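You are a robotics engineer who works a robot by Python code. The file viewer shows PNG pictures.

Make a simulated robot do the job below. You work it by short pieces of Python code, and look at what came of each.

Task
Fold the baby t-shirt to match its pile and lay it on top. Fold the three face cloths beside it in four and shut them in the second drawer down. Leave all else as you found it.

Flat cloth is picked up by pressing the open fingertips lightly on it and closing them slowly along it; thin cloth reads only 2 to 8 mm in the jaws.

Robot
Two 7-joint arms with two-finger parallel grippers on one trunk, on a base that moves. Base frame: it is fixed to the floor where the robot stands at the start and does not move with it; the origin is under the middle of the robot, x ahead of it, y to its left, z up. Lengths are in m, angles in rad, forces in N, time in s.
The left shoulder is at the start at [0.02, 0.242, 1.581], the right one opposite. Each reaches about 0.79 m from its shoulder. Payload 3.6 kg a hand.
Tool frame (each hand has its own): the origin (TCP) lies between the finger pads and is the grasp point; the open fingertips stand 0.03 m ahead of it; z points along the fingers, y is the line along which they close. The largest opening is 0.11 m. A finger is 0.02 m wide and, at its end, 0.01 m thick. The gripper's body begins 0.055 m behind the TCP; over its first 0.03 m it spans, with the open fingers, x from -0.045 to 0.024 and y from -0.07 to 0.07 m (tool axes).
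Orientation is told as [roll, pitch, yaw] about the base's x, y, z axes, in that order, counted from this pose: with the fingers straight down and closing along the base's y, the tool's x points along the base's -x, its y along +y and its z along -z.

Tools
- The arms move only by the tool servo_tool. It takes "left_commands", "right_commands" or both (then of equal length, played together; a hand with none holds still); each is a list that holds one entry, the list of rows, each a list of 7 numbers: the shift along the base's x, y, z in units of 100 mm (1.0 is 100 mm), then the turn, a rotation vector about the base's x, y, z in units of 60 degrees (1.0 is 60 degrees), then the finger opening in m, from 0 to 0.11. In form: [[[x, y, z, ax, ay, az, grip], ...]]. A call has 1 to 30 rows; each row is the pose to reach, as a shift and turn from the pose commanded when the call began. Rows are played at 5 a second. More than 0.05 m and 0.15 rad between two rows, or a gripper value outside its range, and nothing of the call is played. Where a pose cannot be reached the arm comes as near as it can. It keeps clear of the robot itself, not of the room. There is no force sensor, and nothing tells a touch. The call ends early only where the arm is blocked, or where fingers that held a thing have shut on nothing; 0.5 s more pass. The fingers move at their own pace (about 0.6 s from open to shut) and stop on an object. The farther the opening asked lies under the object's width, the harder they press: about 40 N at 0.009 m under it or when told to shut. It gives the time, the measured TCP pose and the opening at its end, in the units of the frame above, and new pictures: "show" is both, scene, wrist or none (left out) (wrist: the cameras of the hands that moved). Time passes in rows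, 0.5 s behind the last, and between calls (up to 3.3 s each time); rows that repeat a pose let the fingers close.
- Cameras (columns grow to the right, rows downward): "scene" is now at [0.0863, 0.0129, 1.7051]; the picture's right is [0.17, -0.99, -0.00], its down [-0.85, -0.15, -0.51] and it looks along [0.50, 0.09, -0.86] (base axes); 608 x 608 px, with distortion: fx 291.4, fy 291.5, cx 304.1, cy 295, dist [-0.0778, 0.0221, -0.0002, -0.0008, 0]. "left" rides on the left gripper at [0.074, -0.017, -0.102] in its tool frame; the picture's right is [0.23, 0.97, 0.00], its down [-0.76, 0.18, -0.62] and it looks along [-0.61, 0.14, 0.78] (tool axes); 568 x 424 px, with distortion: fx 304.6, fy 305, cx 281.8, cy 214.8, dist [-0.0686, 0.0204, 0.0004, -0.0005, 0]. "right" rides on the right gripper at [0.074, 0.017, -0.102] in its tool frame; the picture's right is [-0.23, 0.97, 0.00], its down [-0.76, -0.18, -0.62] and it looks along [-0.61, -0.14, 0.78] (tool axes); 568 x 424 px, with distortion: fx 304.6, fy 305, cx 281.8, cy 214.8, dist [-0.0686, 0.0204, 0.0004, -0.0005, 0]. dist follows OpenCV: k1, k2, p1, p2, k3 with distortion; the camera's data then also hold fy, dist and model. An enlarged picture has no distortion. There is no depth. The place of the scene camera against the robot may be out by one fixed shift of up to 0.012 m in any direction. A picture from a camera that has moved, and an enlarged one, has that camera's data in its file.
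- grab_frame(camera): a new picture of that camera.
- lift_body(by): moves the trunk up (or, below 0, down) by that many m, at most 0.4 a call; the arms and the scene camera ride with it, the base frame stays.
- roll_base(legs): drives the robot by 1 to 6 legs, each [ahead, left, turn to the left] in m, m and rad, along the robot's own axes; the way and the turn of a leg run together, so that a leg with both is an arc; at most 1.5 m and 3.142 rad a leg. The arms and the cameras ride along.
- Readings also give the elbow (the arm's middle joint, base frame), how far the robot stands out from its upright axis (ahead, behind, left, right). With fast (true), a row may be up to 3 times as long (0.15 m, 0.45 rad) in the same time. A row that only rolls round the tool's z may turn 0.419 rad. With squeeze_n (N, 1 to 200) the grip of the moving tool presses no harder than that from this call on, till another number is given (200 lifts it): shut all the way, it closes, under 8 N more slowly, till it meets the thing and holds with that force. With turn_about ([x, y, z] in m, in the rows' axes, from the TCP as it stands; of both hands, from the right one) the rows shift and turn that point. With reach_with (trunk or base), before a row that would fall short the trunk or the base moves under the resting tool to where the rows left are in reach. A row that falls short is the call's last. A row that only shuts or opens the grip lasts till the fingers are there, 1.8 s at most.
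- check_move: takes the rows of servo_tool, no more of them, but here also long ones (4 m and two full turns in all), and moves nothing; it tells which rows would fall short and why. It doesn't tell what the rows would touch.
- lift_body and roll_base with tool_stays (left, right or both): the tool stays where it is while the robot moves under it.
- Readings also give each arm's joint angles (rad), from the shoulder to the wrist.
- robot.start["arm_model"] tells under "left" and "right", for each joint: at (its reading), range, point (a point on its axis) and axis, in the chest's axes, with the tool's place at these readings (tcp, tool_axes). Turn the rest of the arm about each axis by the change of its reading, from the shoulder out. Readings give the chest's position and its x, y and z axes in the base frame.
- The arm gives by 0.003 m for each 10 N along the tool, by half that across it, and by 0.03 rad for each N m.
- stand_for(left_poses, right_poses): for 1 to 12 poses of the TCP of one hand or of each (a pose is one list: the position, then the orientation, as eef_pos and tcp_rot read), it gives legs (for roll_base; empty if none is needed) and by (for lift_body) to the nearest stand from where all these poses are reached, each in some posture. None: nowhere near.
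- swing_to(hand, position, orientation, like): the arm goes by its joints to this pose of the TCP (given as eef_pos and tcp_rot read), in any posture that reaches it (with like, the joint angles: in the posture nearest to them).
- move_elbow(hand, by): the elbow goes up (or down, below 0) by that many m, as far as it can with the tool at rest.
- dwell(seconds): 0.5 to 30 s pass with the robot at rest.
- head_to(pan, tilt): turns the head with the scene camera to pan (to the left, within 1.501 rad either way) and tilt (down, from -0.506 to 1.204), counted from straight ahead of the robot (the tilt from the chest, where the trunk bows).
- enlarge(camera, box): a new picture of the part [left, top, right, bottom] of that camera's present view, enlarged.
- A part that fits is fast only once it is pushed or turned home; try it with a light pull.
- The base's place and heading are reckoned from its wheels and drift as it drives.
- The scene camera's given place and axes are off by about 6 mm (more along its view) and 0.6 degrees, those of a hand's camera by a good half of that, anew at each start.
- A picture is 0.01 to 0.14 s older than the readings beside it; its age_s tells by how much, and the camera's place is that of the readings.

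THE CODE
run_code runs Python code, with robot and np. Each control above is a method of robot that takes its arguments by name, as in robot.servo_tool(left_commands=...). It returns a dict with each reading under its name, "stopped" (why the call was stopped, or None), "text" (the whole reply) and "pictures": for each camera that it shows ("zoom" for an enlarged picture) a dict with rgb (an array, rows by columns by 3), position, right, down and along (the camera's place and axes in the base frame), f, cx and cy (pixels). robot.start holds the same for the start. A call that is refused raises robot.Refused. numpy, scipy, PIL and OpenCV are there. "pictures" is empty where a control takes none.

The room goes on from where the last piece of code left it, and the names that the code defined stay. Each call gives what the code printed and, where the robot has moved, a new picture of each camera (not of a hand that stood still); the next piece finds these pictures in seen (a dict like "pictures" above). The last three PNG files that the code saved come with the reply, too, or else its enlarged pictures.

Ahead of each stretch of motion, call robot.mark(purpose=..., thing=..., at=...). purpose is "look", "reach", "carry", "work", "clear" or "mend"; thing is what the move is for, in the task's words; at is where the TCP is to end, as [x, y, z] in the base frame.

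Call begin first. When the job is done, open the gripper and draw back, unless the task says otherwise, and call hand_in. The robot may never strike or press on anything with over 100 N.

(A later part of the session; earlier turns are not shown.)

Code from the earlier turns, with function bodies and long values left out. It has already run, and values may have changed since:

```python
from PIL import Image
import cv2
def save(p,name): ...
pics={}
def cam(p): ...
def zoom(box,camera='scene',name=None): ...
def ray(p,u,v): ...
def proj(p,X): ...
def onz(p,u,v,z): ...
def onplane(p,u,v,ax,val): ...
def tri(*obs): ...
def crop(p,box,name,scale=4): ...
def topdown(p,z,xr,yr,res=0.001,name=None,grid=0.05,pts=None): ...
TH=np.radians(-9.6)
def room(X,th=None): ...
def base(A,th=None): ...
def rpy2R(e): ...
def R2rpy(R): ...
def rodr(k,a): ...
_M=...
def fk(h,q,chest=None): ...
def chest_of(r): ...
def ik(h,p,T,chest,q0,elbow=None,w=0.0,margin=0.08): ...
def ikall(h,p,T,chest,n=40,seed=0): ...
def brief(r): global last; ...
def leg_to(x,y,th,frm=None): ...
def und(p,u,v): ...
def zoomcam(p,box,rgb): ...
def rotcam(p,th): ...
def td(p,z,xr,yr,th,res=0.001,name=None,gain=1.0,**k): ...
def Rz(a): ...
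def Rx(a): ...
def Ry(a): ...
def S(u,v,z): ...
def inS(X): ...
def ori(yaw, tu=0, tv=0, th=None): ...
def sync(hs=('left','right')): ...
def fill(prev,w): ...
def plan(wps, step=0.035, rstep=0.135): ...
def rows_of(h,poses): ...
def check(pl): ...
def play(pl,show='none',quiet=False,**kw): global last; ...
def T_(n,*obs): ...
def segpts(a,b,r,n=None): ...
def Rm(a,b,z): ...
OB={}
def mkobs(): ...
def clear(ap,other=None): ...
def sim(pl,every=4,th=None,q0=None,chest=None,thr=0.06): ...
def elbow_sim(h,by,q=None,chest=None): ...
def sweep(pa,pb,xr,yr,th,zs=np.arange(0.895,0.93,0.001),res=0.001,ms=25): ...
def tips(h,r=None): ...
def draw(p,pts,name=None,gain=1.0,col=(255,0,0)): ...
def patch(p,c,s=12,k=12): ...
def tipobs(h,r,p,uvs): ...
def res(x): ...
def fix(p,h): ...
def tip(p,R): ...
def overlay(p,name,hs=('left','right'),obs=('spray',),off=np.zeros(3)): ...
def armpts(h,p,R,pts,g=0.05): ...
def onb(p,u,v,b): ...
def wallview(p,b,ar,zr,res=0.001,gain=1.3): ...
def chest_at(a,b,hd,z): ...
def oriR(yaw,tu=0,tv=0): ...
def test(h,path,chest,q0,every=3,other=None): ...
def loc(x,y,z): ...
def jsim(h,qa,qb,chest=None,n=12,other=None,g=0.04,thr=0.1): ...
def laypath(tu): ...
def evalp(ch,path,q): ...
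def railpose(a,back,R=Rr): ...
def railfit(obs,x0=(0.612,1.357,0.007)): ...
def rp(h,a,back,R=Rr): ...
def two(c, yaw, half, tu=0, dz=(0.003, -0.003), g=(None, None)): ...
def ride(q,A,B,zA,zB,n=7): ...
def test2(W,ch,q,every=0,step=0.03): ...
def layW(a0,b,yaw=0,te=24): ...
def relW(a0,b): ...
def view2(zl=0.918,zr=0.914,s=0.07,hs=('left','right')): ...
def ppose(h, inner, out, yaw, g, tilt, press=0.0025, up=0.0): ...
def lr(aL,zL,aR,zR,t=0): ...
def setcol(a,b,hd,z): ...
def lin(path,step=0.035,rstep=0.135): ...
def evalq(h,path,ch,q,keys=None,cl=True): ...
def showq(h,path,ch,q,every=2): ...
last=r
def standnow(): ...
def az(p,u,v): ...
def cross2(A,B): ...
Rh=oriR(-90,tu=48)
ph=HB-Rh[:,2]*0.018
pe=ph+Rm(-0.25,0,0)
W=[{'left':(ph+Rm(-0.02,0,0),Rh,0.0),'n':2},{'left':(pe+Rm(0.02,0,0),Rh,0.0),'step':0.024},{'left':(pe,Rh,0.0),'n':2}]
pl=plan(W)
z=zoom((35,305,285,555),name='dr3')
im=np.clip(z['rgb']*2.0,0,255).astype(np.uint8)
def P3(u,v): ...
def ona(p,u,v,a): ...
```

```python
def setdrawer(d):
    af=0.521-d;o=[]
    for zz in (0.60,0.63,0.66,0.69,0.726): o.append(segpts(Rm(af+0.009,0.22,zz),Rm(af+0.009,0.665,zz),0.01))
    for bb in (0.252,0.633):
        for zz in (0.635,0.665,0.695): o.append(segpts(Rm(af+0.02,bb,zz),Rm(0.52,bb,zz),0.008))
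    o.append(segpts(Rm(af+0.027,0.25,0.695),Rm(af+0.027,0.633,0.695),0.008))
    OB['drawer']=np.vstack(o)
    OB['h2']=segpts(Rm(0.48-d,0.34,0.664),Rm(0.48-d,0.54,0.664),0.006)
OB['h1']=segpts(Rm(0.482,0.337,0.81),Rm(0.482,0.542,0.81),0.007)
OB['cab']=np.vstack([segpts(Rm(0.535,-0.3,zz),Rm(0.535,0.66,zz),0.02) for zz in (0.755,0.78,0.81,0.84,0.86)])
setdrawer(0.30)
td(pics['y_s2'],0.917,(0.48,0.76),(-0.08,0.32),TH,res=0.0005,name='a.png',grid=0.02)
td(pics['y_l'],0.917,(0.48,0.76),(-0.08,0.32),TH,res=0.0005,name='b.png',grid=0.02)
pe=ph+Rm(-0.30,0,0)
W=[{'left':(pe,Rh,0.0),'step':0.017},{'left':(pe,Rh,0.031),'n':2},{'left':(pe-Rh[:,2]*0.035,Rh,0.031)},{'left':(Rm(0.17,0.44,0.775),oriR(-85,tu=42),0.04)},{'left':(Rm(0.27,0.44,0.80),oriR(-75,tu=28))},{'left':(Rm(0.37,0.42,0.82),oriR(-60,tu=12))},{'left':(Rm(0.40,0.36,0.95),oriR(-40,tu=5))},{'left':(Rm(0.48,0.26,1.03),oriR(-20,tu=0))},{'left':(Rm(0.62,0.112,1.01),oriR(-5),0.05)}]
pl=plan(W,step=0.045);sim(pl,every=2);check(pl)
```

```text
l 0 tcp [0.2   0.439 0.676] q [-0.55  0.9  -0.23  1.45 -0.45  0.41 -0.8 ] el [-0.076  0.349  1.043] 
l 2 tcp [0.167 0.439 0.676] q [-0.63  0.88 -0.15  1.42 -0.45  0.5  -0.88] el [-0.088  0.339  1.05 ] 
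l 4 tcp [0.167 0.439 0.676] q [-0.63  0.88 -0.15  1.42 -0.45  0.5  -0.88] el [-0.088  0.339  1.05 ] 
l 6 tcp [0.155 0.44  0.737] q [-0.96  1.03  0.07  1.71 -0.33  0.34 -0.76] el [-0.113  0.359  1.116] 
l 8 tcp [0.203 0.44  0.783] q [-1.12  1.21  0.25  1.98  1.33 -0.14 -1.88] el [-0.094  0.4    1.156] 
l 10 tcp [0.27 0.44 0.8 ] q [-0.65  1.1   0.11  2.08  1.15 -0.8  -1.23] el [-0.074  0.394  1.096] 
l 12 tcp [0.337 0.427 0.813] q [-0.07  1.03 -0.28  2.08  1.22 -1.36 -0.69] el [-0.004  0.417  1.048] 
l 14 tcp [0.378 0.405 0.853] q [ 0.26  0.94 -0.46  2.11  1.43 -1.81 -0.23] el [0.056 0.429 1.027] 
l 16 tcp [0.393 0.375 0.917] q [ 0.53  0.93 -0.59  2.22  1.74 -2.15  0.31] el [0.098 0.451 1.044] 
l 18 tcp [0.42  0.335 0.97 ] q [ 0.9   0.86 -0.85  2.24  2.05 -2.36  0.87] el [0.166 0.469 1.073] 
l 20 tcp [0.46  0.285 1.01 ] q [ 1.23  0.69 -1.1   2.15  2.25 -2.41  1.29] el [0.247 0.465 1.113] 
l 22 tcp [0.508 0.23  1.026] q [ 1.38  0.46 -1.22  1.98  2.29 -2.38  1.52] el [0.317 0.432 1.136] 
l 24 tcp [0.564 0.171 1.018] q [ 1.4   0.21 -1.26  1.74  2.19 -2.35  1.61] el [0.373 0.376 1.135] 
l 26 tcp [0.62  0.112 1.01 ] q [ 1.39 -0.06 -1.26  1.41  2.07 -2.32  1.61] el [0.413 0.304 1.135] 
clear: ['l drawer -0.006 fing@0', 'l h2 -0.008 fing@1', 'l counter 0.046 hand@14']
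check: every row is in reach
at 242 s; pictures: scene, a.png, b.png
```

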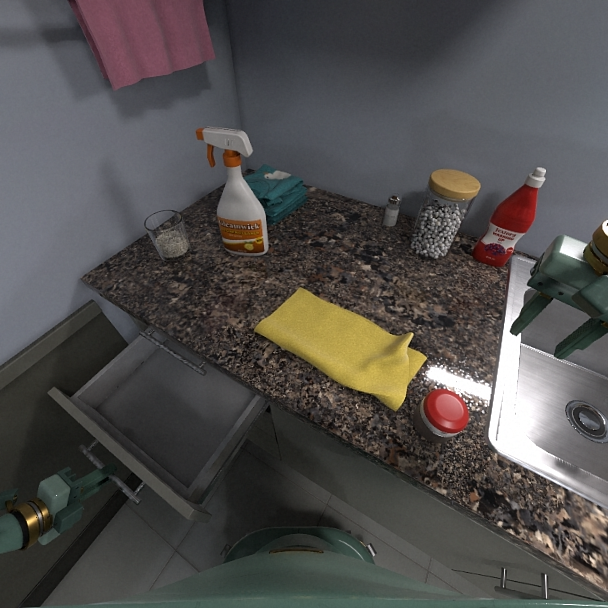

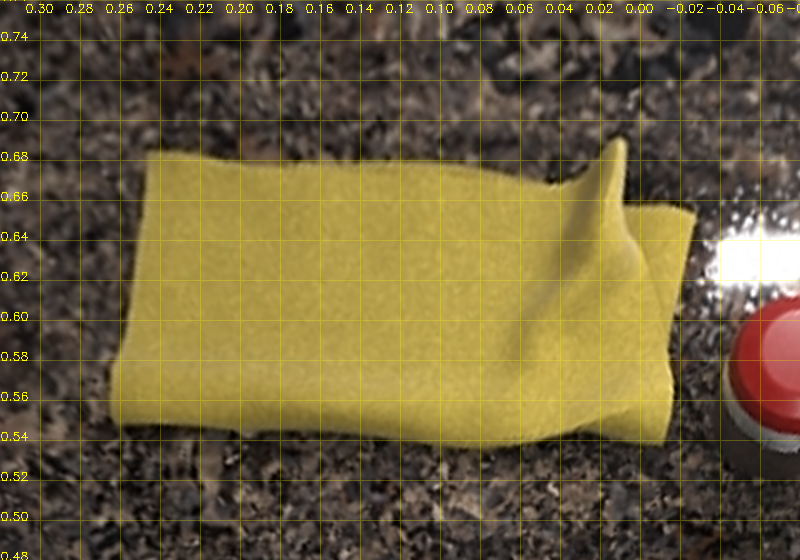

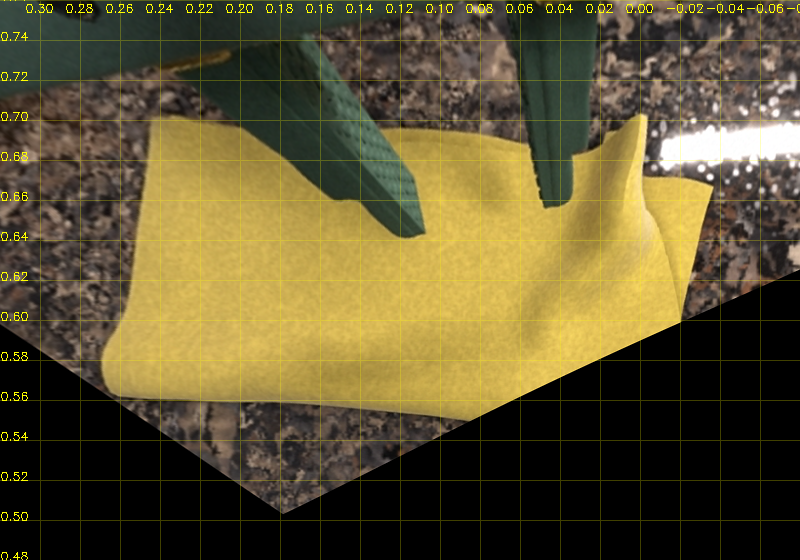

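```python
def cost(h,path,q,ch=None,step=0.045):
    ch=chest_of(last) if ch is None else ch
    q=np.array(q);tot=0;mx=0;em=0;mg=9;m=_M[h]
    for p,R,g in lin(path,step):
        qn,e1,e2,_=ik(h,p,R,ch,q,margin=0.03);d=np.abs(qn-q);tot+=np.linalg.norm(d);mx=max(mx,d.max());em=max(em,e1);q=qn
        mg=min(mg,np.minimum(q-m['rng'][:,0],m['rng'][:,1]-q).min())
    return round(tot,2),round(mx,2),round(em,4),round(mg,2),np.round(q,2)
q_=np.array([-0.63,0.88,-0.15,1.42,-0.45,0.5,-0.88])
for (tu1,tv1,tu2,tv2) in [(42,0,28,0),(30,0,15,0),(20,0,10,0),(30,10,15,10),(30,20,15,15),(25,15,10,10),(35,15,25,20),(30,-10,15,-10)]:
    path=[(pe,Rh,0.03),(pe-Rh[:,2]*0.035,Rh,0.031),(Rm(0.17,0.44,0.775),oriR(-85,tu=tu1,tv=tv1),0.04),(Rm(0.27,0.44,0.80),oriR(-75,tu=tu2,tv=tv2),0.04),(Rm(0.37,0.42,0.82),oriR(-60,tu=8,tv=tv2/2),0.04),(Rm(0.40,0.36,0.95),oriR(-40,tu=5),0.04),(Rm(0.48,0.26,1.03),oriR(-20),0.04),(Rm(0.62,0.112,1.01),oriR(-7),0.05)]
    print((tu1,tv1,tu2,tv2),cost('left',path,q_))
```

```text
(42, 0, 28, 0) (np.float64(10.9), np.float64(2.18), np.float64(0.0001), np.float64(0.03), array([ 1.39, -0.06, -1.25,  1.41,  2.07, -2.33,  1.58]))
(30, 0, 15, 0) (np.float64(9.71), np.float64(1.59), np.float64(0.0001), np.float64(0.03), array([ 1.39, -0.06, -1.25,  1.41,  2.07, -2.33,  1.58]))
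(20, 0, 10, 0) (np.float64(9.38), np.float64(1.35), np.float64(0.0001), np.float64(0.03), array([ 1.39, -0.06, -1.26,  1.41,  2.07, -2.32,  1.58]))
(30, 10, 15, 10) (np.float64(8.7), np.float64(0.93), np.float64(0.0001), np.float64(0.03), array([ 1.37, -0.07, -1.22,  1.41,  2.07, -2.37,  1.6 ]))
(30, 20, 15, 15) (np.float64(7.97), np.float64(0.35), np.float64(0.0001), np.float64(0.03), array([ 1.37, -0.06, -1.23,  1.41,  2.07, -2.36,  1.6 ]))
(25, 15, 10, 10) (np.float64(8.21), np.float64(0.44), np.float64(0.0002), np.float64(0.03), array([ 1.38, -0.06, -1.24,  1.41,  2.07, -2.35,  1.59]))
(35, 15, 25, 20) (np.float64(8.34), np.float64(0.56), np.float64(0.0002), np.float64(0.03), array([ 1.34, -0.08, -1.19,  1.41,  2.07, -2.42,  1.63]))
(30, -10, 15, -10) (np.float64(7.91), np.float64(1.25), np.float64(0.1751), np.float64(0.03), array([-1.12,  2.54,  1.21,  1.84, -1.5 ,  1.33,  2.97]))
at 242 s; pictures: none, as the robot has not moved
```

```python
robot.mark(purpose='work',thing='second drawer',at=[float(x) for x in pe])
r=play(plan([{'left':(pe,Rh,0.0),'step':0.0125}]))
err=np.linalg.norm(np.array(r['left_eef_pos'])-pe)
if not r['bad'] and err<0.006:
    robot.mark(purpose='clear',thing='second drawer handle',at=[float(x) for x in pe-Rh[:,2]*0.035])
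    r=play(plan([{'left':(pe,Rh,0.031),'n':2},{'left':(pe-Rh[:,2]*0.035,Rh,0.031),'n':2}]),quiet=True)
    robot.mark(purpose='reach',thing='yellow face cloth',at=[float(x) for x in Rm(0.625,0.113,0.945)])
    W=[{'left':(Rm(0.17,0.44,0.78),oriR(-85,tu=30,tv=20),0.04)},{'left':(Rm(0.27,0.44,0.805),oriR(-75,tu=15,tv=15))},{'left':(Rm(0.365,0.42,0.83),oriR(-60,tu=8,tv=7))},{'left':(Rm(0.40,0.36,0.96),oriR(-40,tu=5))},{'left':(Rm(0.48,0.26,1.03),oriR(-20))},{'left':(Rm(0.625,0.113,1.0),oriR(-7),0.06)}]
    pl=plan(W,step=0.045);sim(pl,every=0);c=check(pl)
    if 'every row' in c['text'] and not r['bad']: r=play(pl)
```

```text
left t 242.7 at [0.166 0.441 0.674] err mm [-0.5  1.6 -1.6] rot [ 0.01  -0.011 -0.008] w 0.0117 q [-0.62  0.87 -0.15  1.4  -0.46  0.52 -0.91] el [-0.087  0.336  1.047]
l 22 tcp [0.625 0.113 1.   ] q [ 1.34 -0.08 -1.22  1.38  2.02 -2.35  1.56] el [0.411 0.296 1.121] 
clear: ['l drawer 0.025 fing@5', 'l h2 0.028 fing@0', 'l counter 0.048 hand@10']
check: every row is in reach
left t 250.7 at [0.625 0.113 0.999] err mm [ 0.5  0.3 -1.1] rot [ 0.002 -0.002 -0.001] w 0.0601 q [ 1.36 -0.07 -1.24  1.39  2.02 -2.32  1.54] el [0.412 0.299 1.125]
at 251 s; pictures: scene, left
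```

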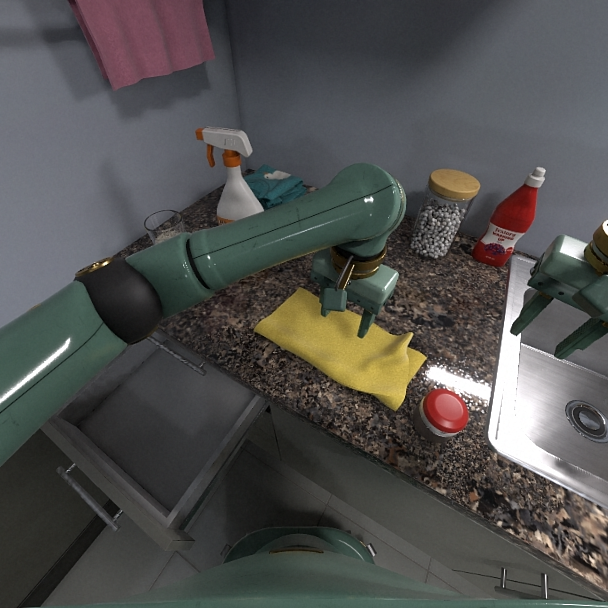

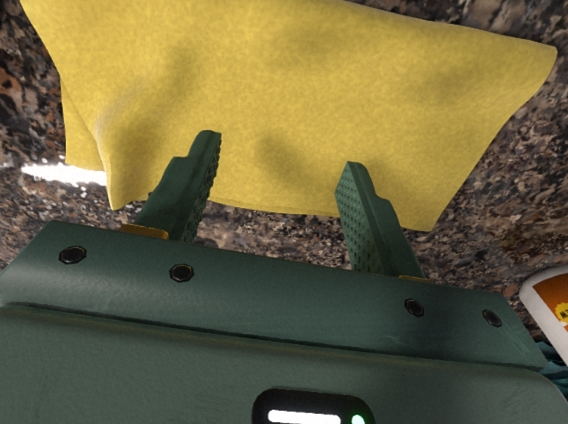

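```python
w2=fix(seen['left'],'left');pics['y_l2']=w2
for xr,yr in [((0.63,0.69),(0.26,0.295)),((0.60,0.655),(-0.085,-0.045)),((0.705,0.72),(0.13,0.19))]:
    o=sweep(w2,pics['y_l'],xr,yr,TH,zs=np.arange(0.900,0.922,0.002),ms=8);print(o)
td(w2,0.917,(0.50,0.76),(-0.08,0.32),TH,res=0.0005,name='b.png',grid=0.02,pts=[room(t) for t in tips('left')])
```

```text
[(np.float64(0.9), 0.64, -1, 3), (np.float64(0.902), 0.6, -1, 2), (np.float64(0.904), 0.57, 0, 1), (np.float64(0.906), 0.59, 0, 0), (np.float64(0.908), 0.67, 0, 0), (np.float64(0.91), 0.84, 0, -1), (np.float64(0.912), 0.92, 0, -2), (np.float64(0.914), 0.86, 0, -3), (np.float64(0.916), 0.91, 1, -3), (np.float64(0.918), 0.91, 1, -4), (np.float64(0.92), 0.94, 1, -4), (np.float64(0.922), 0.94, 1, -5)]
[(np.float64(0.9), 0.8, -1, 3), (np.float64(0.902), 0.78, -1, 3), (np.float64(0.904), 0.75, -1, 2), (np.float64(0.906), 0.68, -1, 1), (np.float64(0.908), 0.59, -1, 1), (np.float64(0.91), 0.53, 5, 7), (np.float64(0.912), 0.49, -2, 8), (np.float64(0.914), 0.46, -2, 8), (np.float64(0.916), 0.43, -7, 8), (np.float64(0.918), 0.4, -7, 8), (np.float64(0.92), 0.36, -7, 8), (np.float64(0.922), 0.33, -7, 8)]
[(np.float64(0.9), 0.47, -2, -8), (np.float64(0.902), 0.35, -2, -8), (np.float64(0.904), 0.19, -2, -8), (np.float64(0.906), 0.04, -1, 0), (np.float64(0.908), 0.04, 0, 0), (np.float64(0.91), 0.09, 0, -1), (np.float64(0.912), 0.1, 0, -2), (np.float64(0.914), 0.12, 0, -2), (np.float64(0.916), 0.17, 0, -3), (np.float64(0.918), 0.2, 0, -4), (np.float64(0.92), 0.29, 1, -4), (np.float64(0.922), 0.35, 1, -5)]
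at 251 s; pictures: b.png
```

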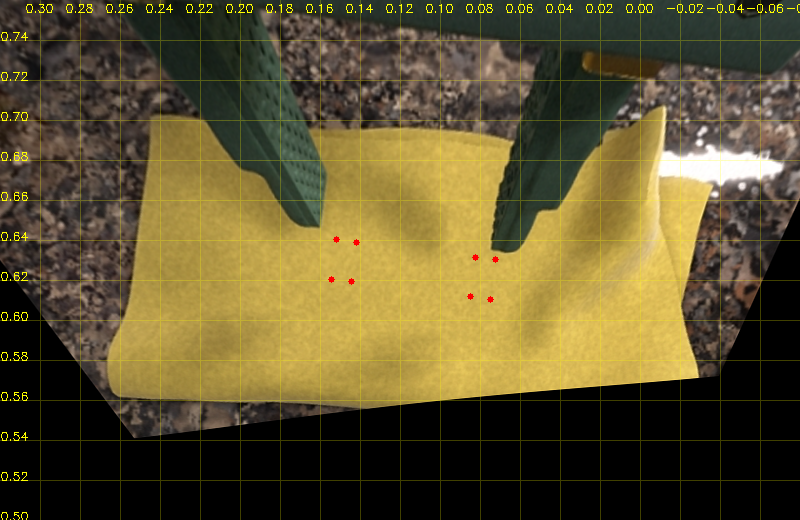

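```python
Rv=oriR(-7);pc=Rm(0.629,0.117,0.9415)
robot.mark(purpose='reach',thing='yellow face cloth',at=[float(x) for x in pc])
r=play(plan([{'left':(pc+[0,0,0.015],Rv,0.06),'n':2},{'left':(pc,Rv,0.06),'n':2}]))
save(robot.grab_frame(camera='left')['pictures']['left'],'a.png')
print(r['left_eef_pos'][2]-pc[2])
```

```text
left t 251.9 at [0.629 0.117 0.948] err mm [-0.3  0.2  6.3] rot [-0.001 -0.003 -0.001] w 0.0601 q [ 1.23 -0.08 -1.22  1.33  1.82 -2.25  1.42] el [0.401 0.289 1.088]
0.006299999999999972
at 252 s; pictures: scene, left, a.png
```

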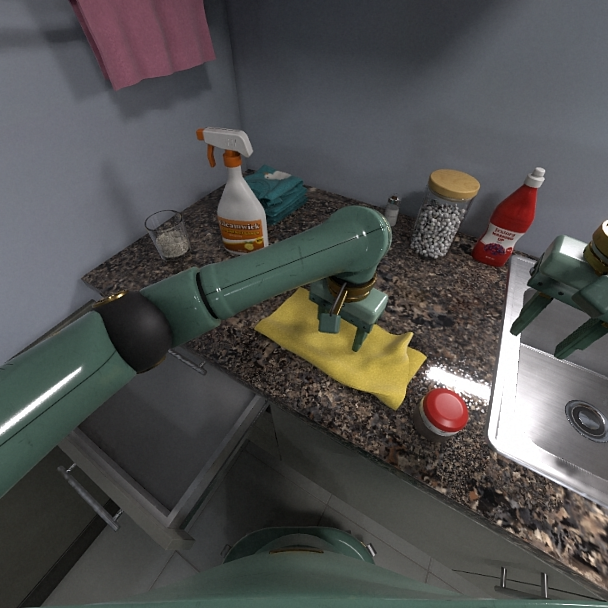

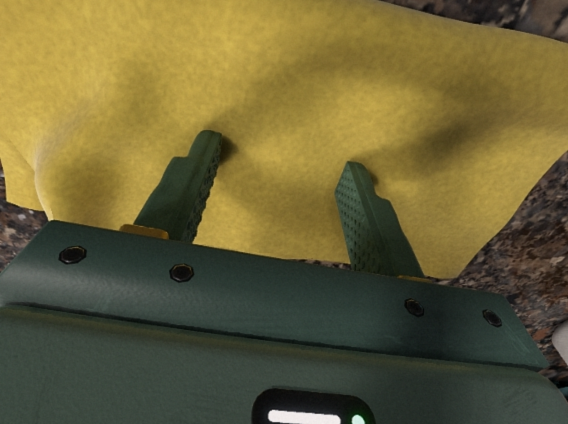

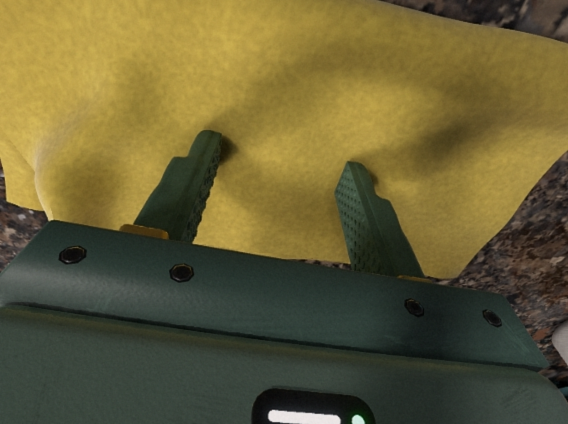

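```python
pc=Rm(0.629,0.117,0.9448)
robot.mark(purpose='work',thing='yellow face cloth',at=[float(x) for x in pc])
r=play(plan([{'left':(pc,Rv,0.055),'n':1},{'left':(pc,Rv,0.015),'n':8},{'left':(pc,Rv,0.0),'n':2},{'left':(pc,Rv,0.0),'n':1}]),squeeze_n=40)
```

```text
left t 254.4 at [0.629 0.116 0.948] err mm [ 0.4 -0.7  3.3] rot [-0.002 -0.001 -0.005] w 0.0103 q [ 1.23 -0.08 -1.22  1.33  1.83 -2.25  1.42] el [0.401 0.289 1.089]
at 254 s; pictures: scene, left
```

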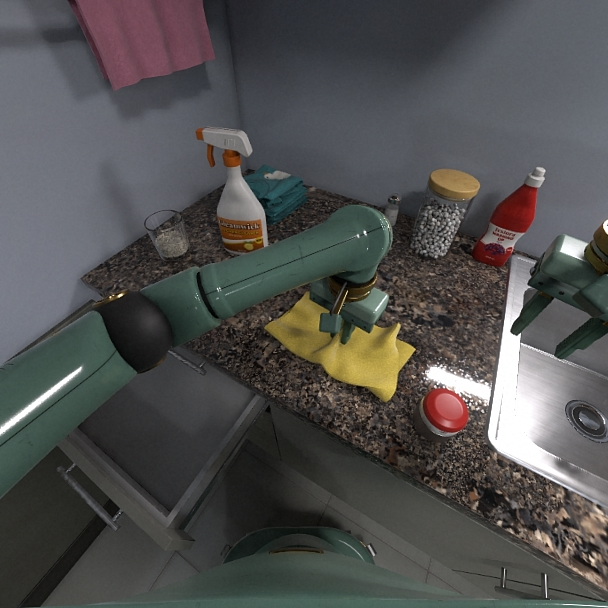

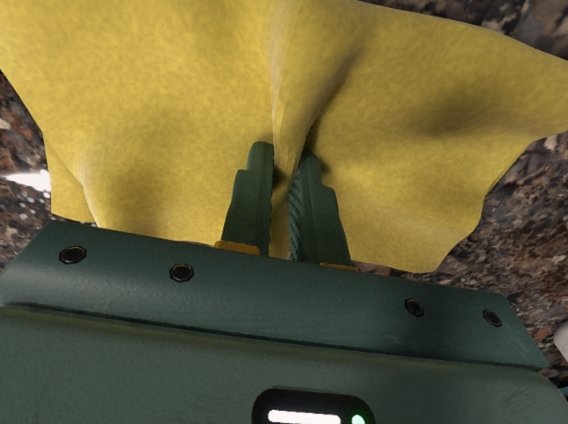

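```python
pu=Rm(0.615,0.12,1.10)
robot.mark(purpose='work',thing='yellow face cloth',at=[float(x) for x in pu])
r=play(plan([{'left':(pc+[0,0,0.03],Rv,0.0),'n':2},{'left':(pu,Rv,0.0),'step':0.022}]))
uv=proj(robot.grab_frame(camera='scene')['pictures']['scene'],pu-[0,0,0.09])[0]
save(zoom((uv[0]-70,uv[1]-70,uv[0]+70,uv[1]+70),name='hang'),'a.png')
save(robot.grab_frame(camera='right')['pictures']['right'],'b.png')
```

```text
left t 256.4 at [0.615 0.121 1.099] err mm [-0.   0.7 -0.7] rot [-0.002  0.001 -0.003] w 0.0097 q [ 1.63 -0.03 -1.25  1.42  2.37 -2.4   1.68] el [0.419 0.317 1.205]
at 257 s; pictures: scene, left, a.png, b.png
```

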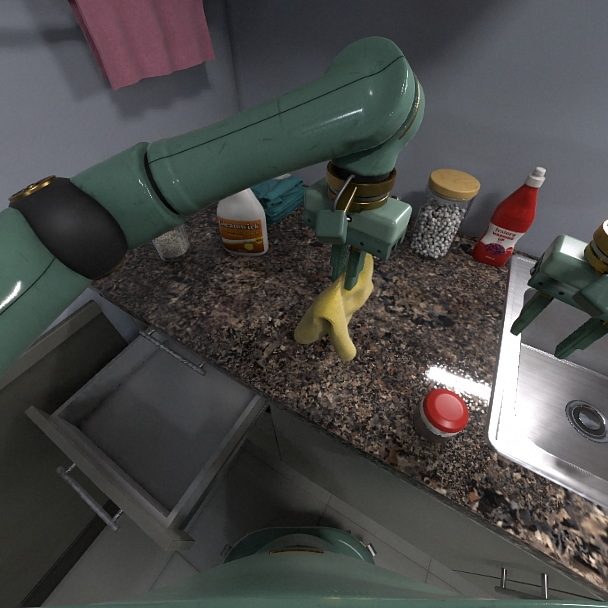

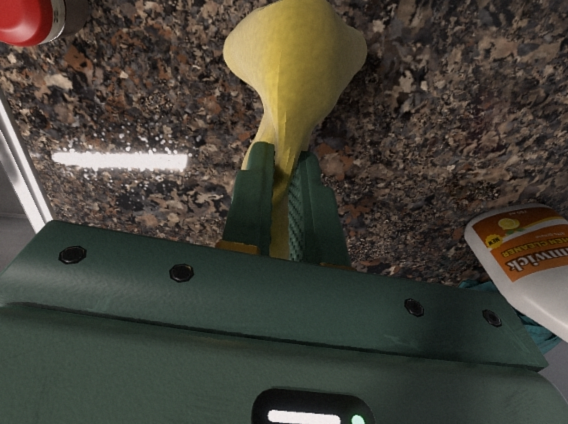

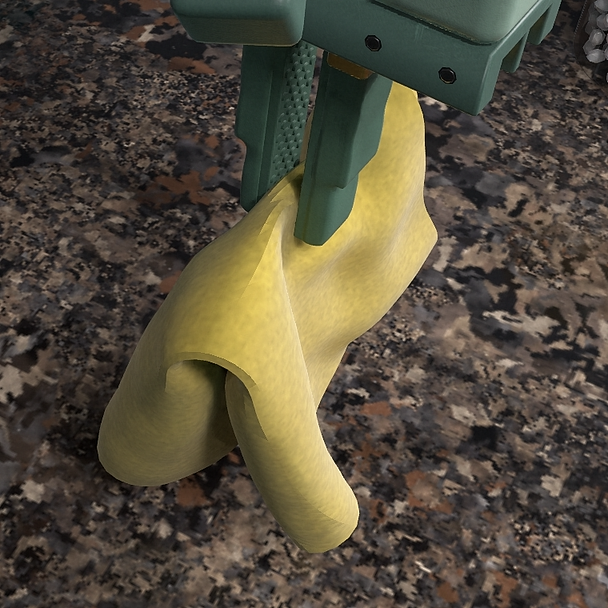

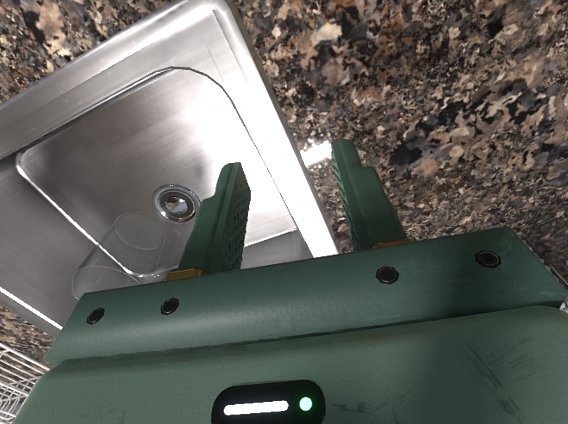

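```python
def tp_(a,b,z,tv,g=0.0,yaw=0,tu=0):
    R=oriR(yaw,tu=tu,tv=tv);return (tip(Rm(a,b,z),R),R,g)
Wc=[{'left':(Rm(0.50,0.21,1.10),oriR(-4),0.0)},{'left':(Rm(0.41,0.33,1.085),oriR(0,tv=6),0.0)},{'left':tp_(0.375,0.44,0.97,18)},{'left':tp_(0.38,0.53,0.85,30)},{'left':tp_(0.385,0.565,0.785,35)}]
Wl=[{'left':tp_(0.385,0.575,0.745,35)},{'left':tp_(0.385,0.55,0.70,35)},{'left':tp_(0.385,0.52,0.672,37)},{'left':tp_(0.385,0.49,0.657,39)},{'left':tp_(0.385,0.47,0.65,40)},{'left':tp_(0.385,0.42,0.67,35,0.03)}]
pl=plan(Wc+Wl,step=0.035);sim(pl,every=2);check(pl)
```

```text
l 0 tcp [0.592 0.138 1.1  ] q [ 1.63  0.07 -1.26  1.56  2.4  -2.39  1.73] el [0.406 0.344 1.207] 
l 2 tcp [0.546 0.174 1.1  ] q [ 1.64  0.25 -1.27  1.79  2.46 -2.36  1.8 ] el [0.373 0.391 1.208] 
l 4 tcp [0.5  0.21 1.1 ] q [ 1.64  0.44 -1.26  1.99  2.51 -2.35  1.83] el [0.333 0.432 1.209] 
l 6 tcp [0.464 0.258 1.094] q [ 1.63  0.62 -1.26  2.13  2.53 -2.37  1.82] el [0.285 0.465 1.208] 
l 8 tcp [0.428 0.306 1.088] q [ 1.6   0.81 -1.24  2.23  2.54 -2.4   1.77] el [0.23  0.488 1.205] 
l 10 tcp [0.401 0.355 1.063] q [ 1.49  0.97 -1.21  2.29  2.43 -2.44  1.68] el [0.179 0.499 1.187] 
l 12 tcp [0.384 0.406 1.02 ] q [ 1.25  1.08 -1.12  2.29  2.17 -2.43  1.5 ] el [0.136 0.499 1.157] 
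l 14 tcp [0.376 0.448 0.974] q [ 1.02  1.13 -1.03  2.24  1.83 -2.32  1.28] el [0.109 0.491 1.131] 
l 16 tcp [0.378 0.481 0.925] q [ 0.85  1.11 -1.    2.12  1.51 -2.15  1.1 ] el [0.101 0.483 1.107] 
l 18 tcp [0.38  0.515 0.876] q [ 0.76  1.07 -1.02  1.97  1.22 -1.97  0.95] el [0.1   0.474 1.087] 
l 20 tcp [0.383 0.537 0.832] q [ 0.71  1.01 -1.06  1.82  1.02 -1.81  0.86] el [0.107 0.466 1.069] 
l 22 tcp [0.385 0.553 0.79 ] q [ 0.69  0.95 -1.09  1.66  0.87 -1.66  0.8 ] el [0.116 0.457 1.052] 
l 24 tcp [0.385 0.545 0.747] q [ 0.65  0.87 -1.13  1.54  0.77 -1.56  0.8 ] el [0.127 0.445 1.033] 
l 26 tcp [0.385 0.517 0.71 ] q [ 0.61  0.79 -1.17  1.47  0.67 -1.54  0.87] el [0.137 0.427 1.011] 
l 28 tcp [0.385 0.471 0.68 ] q [ 0.55  0.68 -1.21  1.44  0.55 -1.62  1.01] el [0.146 0.401 0.984] 
l 30 tcp [0.385 0.427 0.684] q [ 0.5   0.64 -1.19  1.53  0.58 -1.75  1.09] el [0.143 0.388 0.974] 
l 31 tcp [0.385 0.403 0.695] q [ 0.48  0.64 -1.17  1.62  0.64 -1.83  1.11] el [0.139 0.386 0.971] 
clear: ['l cloths 0.052 upper@9', 'l h1 0.040 wrist@30', 'l drawer 0.045 hand@29', 'l counter 0.040 wrist@24']
check: every row is in reach
at 258 s; pictures: scene
```

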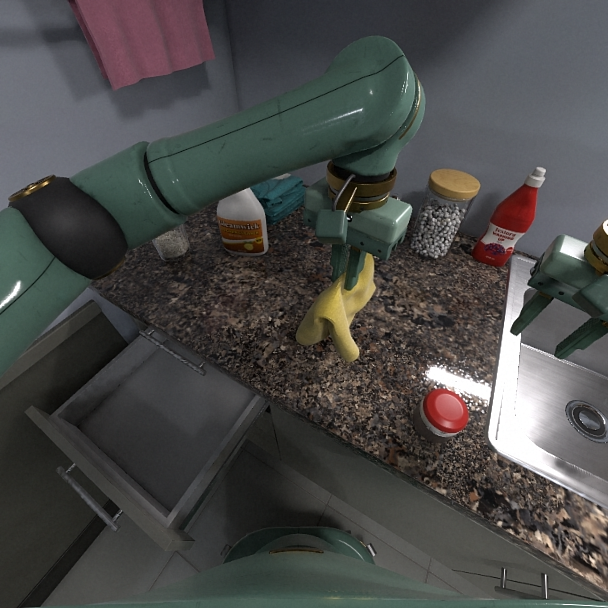

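```python
robot.mark(purpose='carry',thing='yellow face cloth',at=[float(x) for x in tp_(0.385,0.47,0.65,40)[0]])
Wc=[{'left':(Rm(0.50,0.21,1.10),oriR(-4),0.0)},{'left':(Rm(0.41,0.33,1.085),oriR(0,tv=6),0.0)},{'left':tp_(0.375,0.43,0.97,18)},{'left':tp_(0.38,0.50,0.86,30)},{'left':tp_(0.385,0.54,0.79,35)}]
r=play(plan(Wc,step=0.035))
def zat(X,s=60,name='zz',gain=1.6,fn='a.png'):
    uv=proj(robot.grab_frame(camera='scene')['pictures']['scene'],X)[0]
    u=float(np.clip(uv[0]-6,s,607-s));v=float(np.clip(uv[1]+5,s,607-s))
    p=zoom((u-s,v-s,u+s,v+s),name=name);Image.fromarray(np.clip(p['rgb']*gain,0,255).astype(np.uint8)).save(fn);return p
zat(Rm(0.385,0.55,0.72),s=70);
```

```text
left t 262.9 at [0.385 0.524 0.814] err mm [-0.2  0.8 -0.6] rot [ 0.003 -0.001  0.001] w 0.0093 q [ 0.78  0.99 -1.22  1.8   0.97 -1.79  0.96] el [0.119 0.468 1.07 ]
at 263 s; pictures: scene, left, a.png
```

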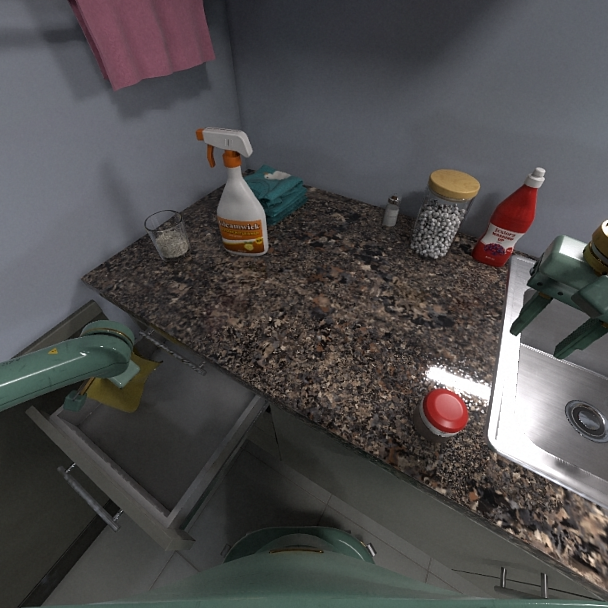

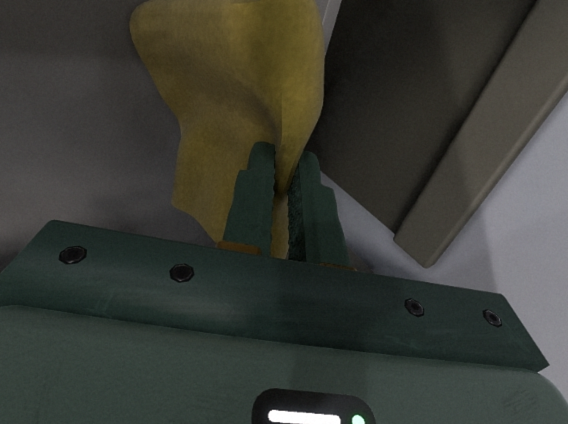

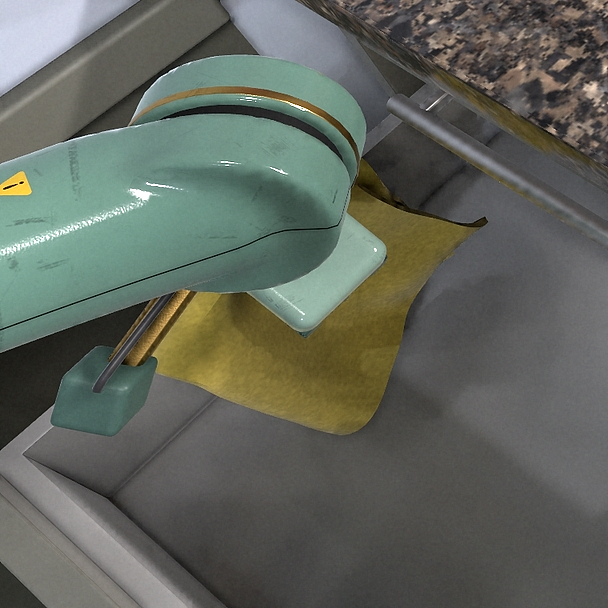

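```python
F2=pics['dr2']['f']
def sc(p,u,v): return (p,u+29*p['f']/F2,v-23*p['f']/F2)
w=fix(seen['left'],'left');z=pics['zz']
T_('near corner',(w,135,15),sc(z,365,432));T_('far corner',(w,173,205),sc(z,486,220));T_('edge mid',(w,181,128),sc(z,403,330))
print(room(tips('left').mean(0)))
Image.fromarray(cv2.resize(np.clip(w['rgb']*2.0,0,255).astype(np.uint8),None,fx=1.5,fy=1.5)).save('w.png')
print([room(onz(w,340,0,zz)) for zz in (0.69,0.702,0.715)],[room(onz(w,326,60,zz)) for zz in (0.69,0.702,0.715)])
```

```text
near corner [0.43  0.446 0.641] room [0.35  0.511 0.641] S [0.26  0.562 0.641] [0.0026, 0.0026]
far corner [0.557 0.434 0.694] room [0.477 0.521 0.694] S [0.384 0.593 0.694] [0.0012, 0.0012]
edge mid [0.486 0.445 0.688] room [0.405 0.52  0.688] S [0.313 0.58  0.688] [0.0102, 0.0102]
[0.385 0.541 0.789]
[array([0.314, 0.646, 0.69 ]), array([0.314, 0.634, 0.702]), array([0.314, 0.621, 0.715])] [array([0.357, 0.649, 0.69 ]), array([0.355, 0.637, 0.702]), array([0.352, 0.625, 0.715])]
at 263 s; pictures: w.png
```

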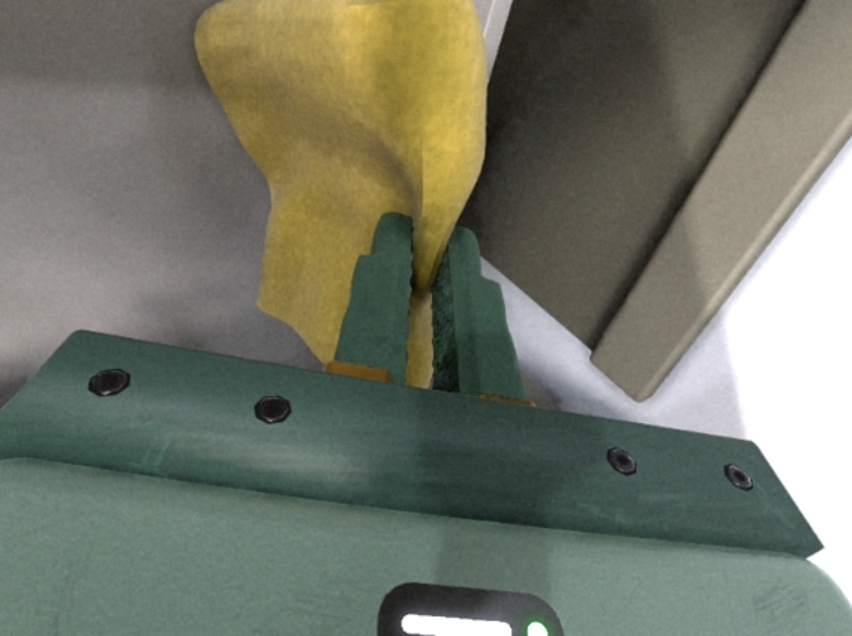

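```python
A_=0.375
Wl=[{'left':tp_(A_,0.595,0.78,38)},{'left':tp_(A_,0.595,0.755,38)},{'left':tp_(A_,0.578,0.725,38)},{'left':tp_(A_,0.55,0.697,38)},{'left':tp_(A_,0.515,0.675,39)},{'left':tp_(A_,0.483,0.661,40)},{'left':tp_(A_,0.46,0.654,40)}]
pl=plan(Wl,step=0.02);sim(pl,every=0)
r=play(pl)
zat(Rm(0.385,0.53,0.64),s=70);
w=fix(robot.grab_frame(camera='left')['pictures']['left'],'left')
Image.fromarray(cv2.resize(np.clip(w['rgb']*2.0,0,255).astype(np.uint8),None,fx=1.5,fy=1.5)).save('w.png')
```

```text
l 15 tcp [0.375 0.441 0.677] q [ 0.58  0.67 -1.34  1.49  0.58 -1.71  1.17] el [0.15  0.401 0.986] 
clear: ['l h1 0.050 wrist@12', 'l drawer 0.037 hand@15', 'l counter 0.044 wrist@0']
left t 268.4 at [0.375 0.441 0.676] err mm [-0.   0.6 -0.6] rot [ 0.003 -0.003  0.004] w 0.0093 q [ 0.59  0.67 -1.36  1.49  0.59 -1.71  1.18] el [0.152 0.402 0.986]
at 268 s; pictures: scene, left, a.png, w.png
```

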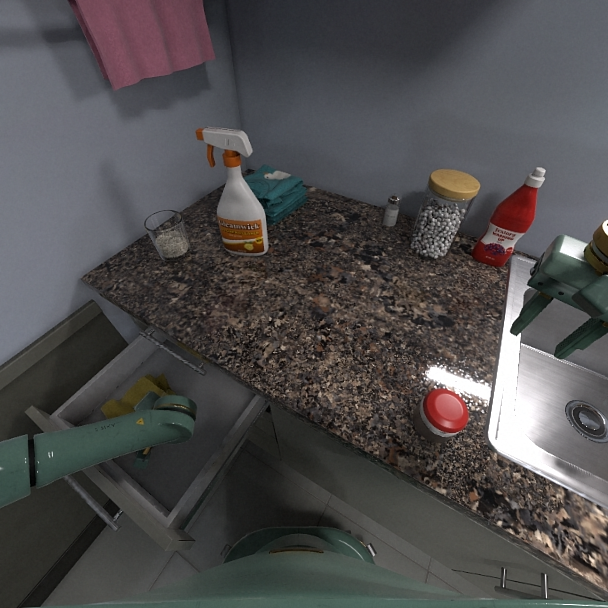

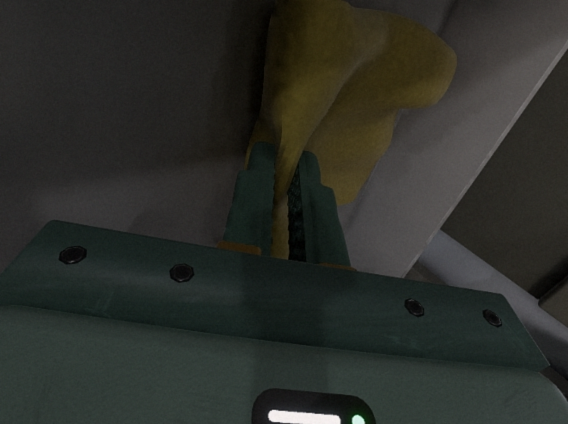

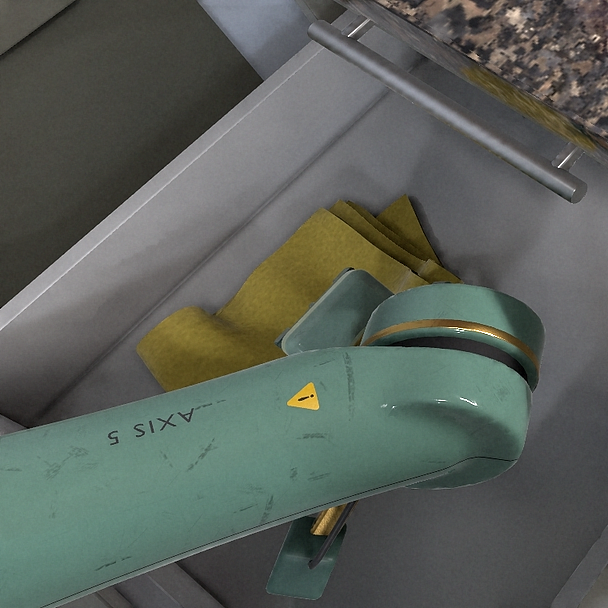

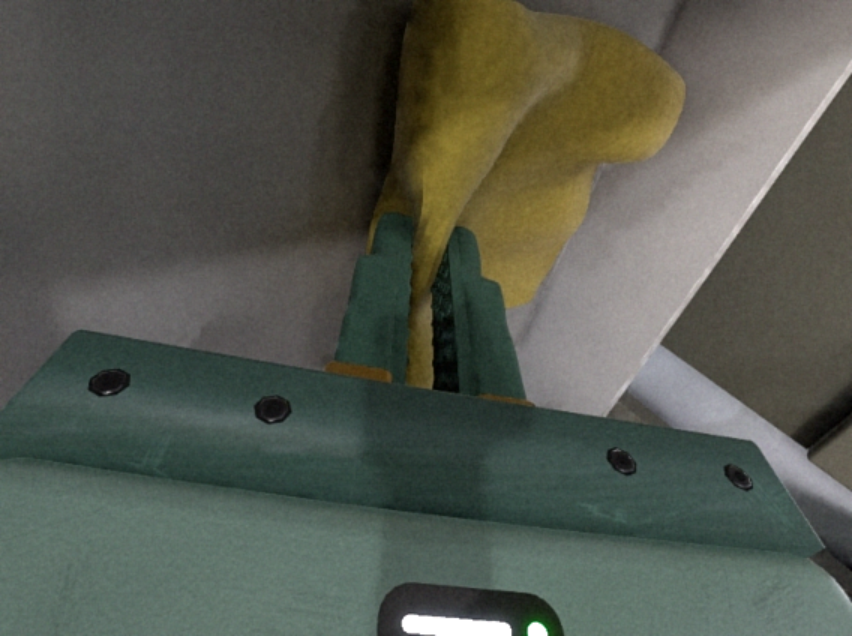

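```python
z=pics['zz'];pics['dl1']=w
def bz(p,u,v):
    o,d=ray(rotcam(p,TH),u,v);return o[1:],d[1:]/np.linalg.norm(d[1:])
print('floor edge b,z',cross2(bz(w,668/1.5,30/1.5),bz(*sc(z,290,190))),cross2(bz(w,530/1.5,335/1.5),bz(*sc(z,380,103))))
print('rim outer',cross2(bz(w,780/1.5,160/1.5),bz(*sc(z,140,190))))
T_('top far',(w,522/1.5,304/1.5),sc(z,325,208));T_('top near',(w,684/1.5,85/1.5),sc(z,140,347))
for n,uv in [('c1',(320,209)),('c2',(338,201)),('c3',(345,200)),('c4',(408,195)),('near',(136,348))]: print(n,room(onz(*sc(z,*uv),0.625)))
```

```text
floor edge b,z [0.61  0.632] [0.606 0.638]
rim outer [0.635 0.7  ]
top far [0.517 0.481 0.649] room [0.43  0.561 0.649] S [0.33  0.625 0.649] [0.0049, 0.0049]
top near [0.402 0.516 0.664] room [0.31  0.576 0.664] S [0.21  0.619 0.664] [0.0024, 0.0024]
c1 [0.427 0.586 0.625]
c2 [0.438 0.58  0.625]
c3 [0.441 0.576 0.625]
c4 [0.465 0.542 0.625]
near [0.305 0.608 0.625]
at 268 s; pictures: none, as the robot has not moved
```

```python
r=play(plan([{'left':tp_(A_,0.432,0.649,42),'n':3}]))
z=zat(Rm(0.385,0.51,0.64),s=60);
for n,uv in []: pass
```

```text
left t 269.6 at [0.376 0.413 0.67 ] err mm [ 0.7  1.2 -1. ] rot [ 0.003 -0.    -0.003] w 0.0092 q [ 0.55  0.61 -1.36  1.48  0.56 -1.8   1.25] el [0.156 0.385 0.972]
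at 270 s; pictures: scene, left, a.png
```

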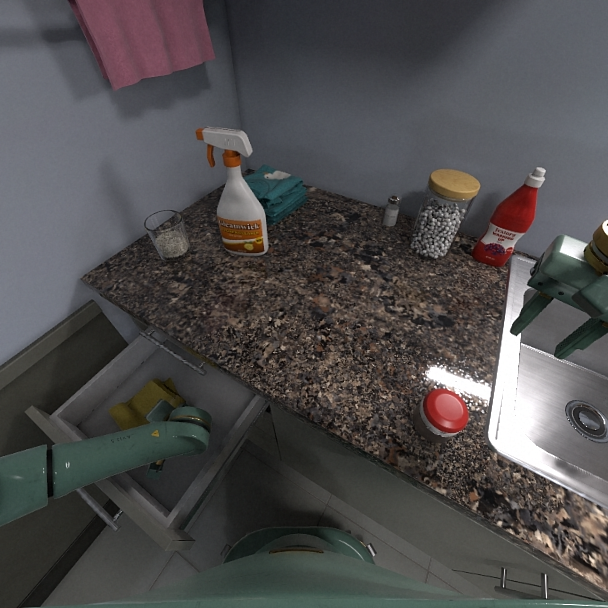

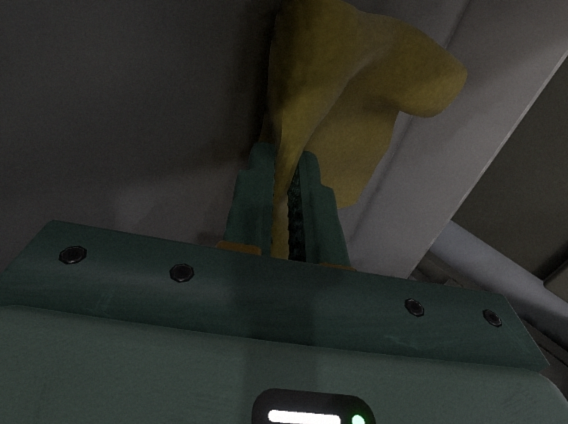

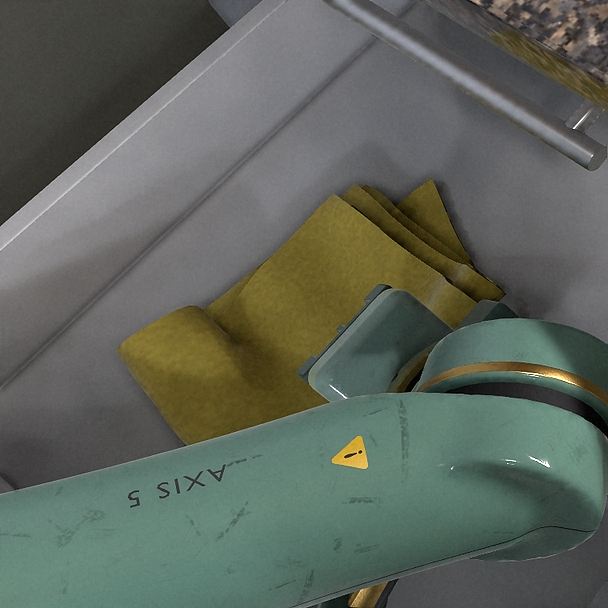

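```python
robot.mark(purpose='clear',thing='yellow face cloth',at=[float(x) for x in tp_(0.36,0.36,0.80,25)[0]])
W=[{'left':tp_(A_,0.428,0.65,42,0.028),'n':3},{'left':tp_(A_,0.40,0.654,42,0.028),'n':2},{'left':tp_(A_,0.385,0.685,38,0.03),'n':2},{'left':tp_(0.37,0.345,0.82,25,0.04)}]
pl=plan(W,step=0.04);sim(pl,every=0);r=play(pl)
z=zat(Rm(0.385,0.50,0.64),s=60);
```

```text
l 10 tcp [0.37  0.332 0.847] q [ 0.43  0.69 -0.93  2.24  1.41 -2.69  1.59] el [0.122 0.396 0.98 ] 
clear: ['l h1 0.055 hand@6', 'l drawer 0.018 hand@4', 'l counter 0.051 wrist@6']
left t 272.3 at [0.37  0.334 0.847] err mm [ 0.2  1.3 -0.2] rot [ 0.    -0.007 -0.005] w 0.0404 q [ 0.48  0.73 -0.98  2.24  1.4  -2.63  1.59] el [0.125 0.406 0.989]
at 272 s; pictures: scene, left, a.png
```

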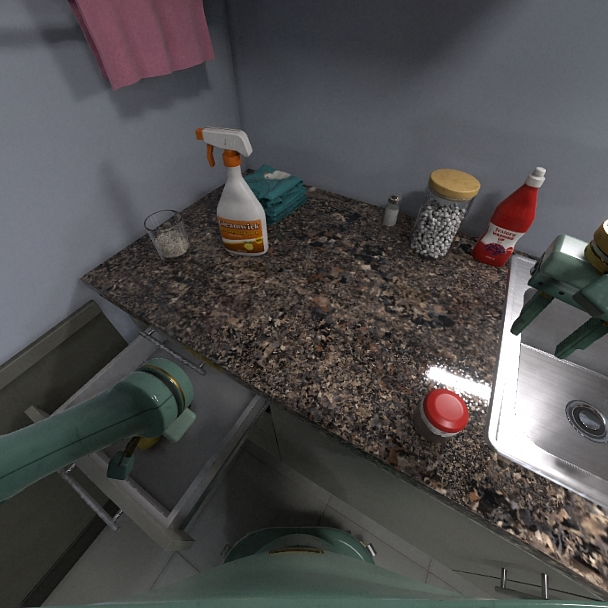

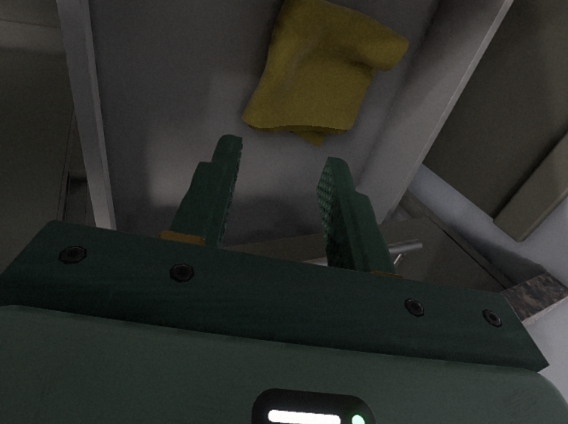

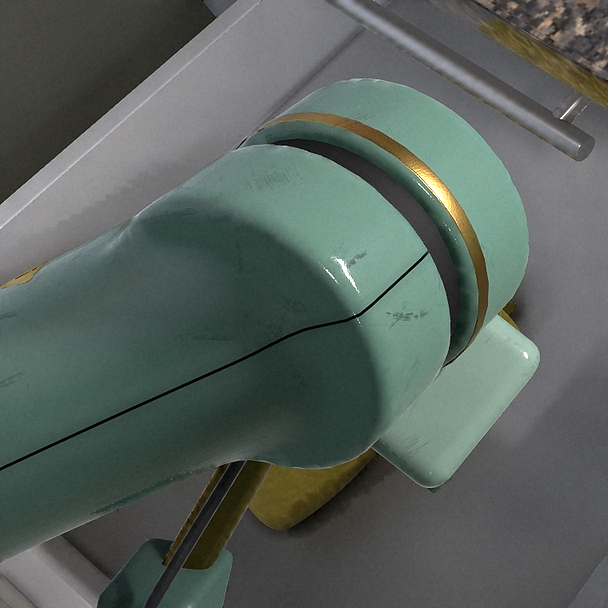

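```python
w=fix(seen['left'],'left');pics['dl2']=w
td(w,0.635,(0.26,0.52),(0.24,0.66),TH,res=0.0005,name='b.png',grid=0.02,gain=2.0)
```

```text
at 272 s; pictures: b.png
```

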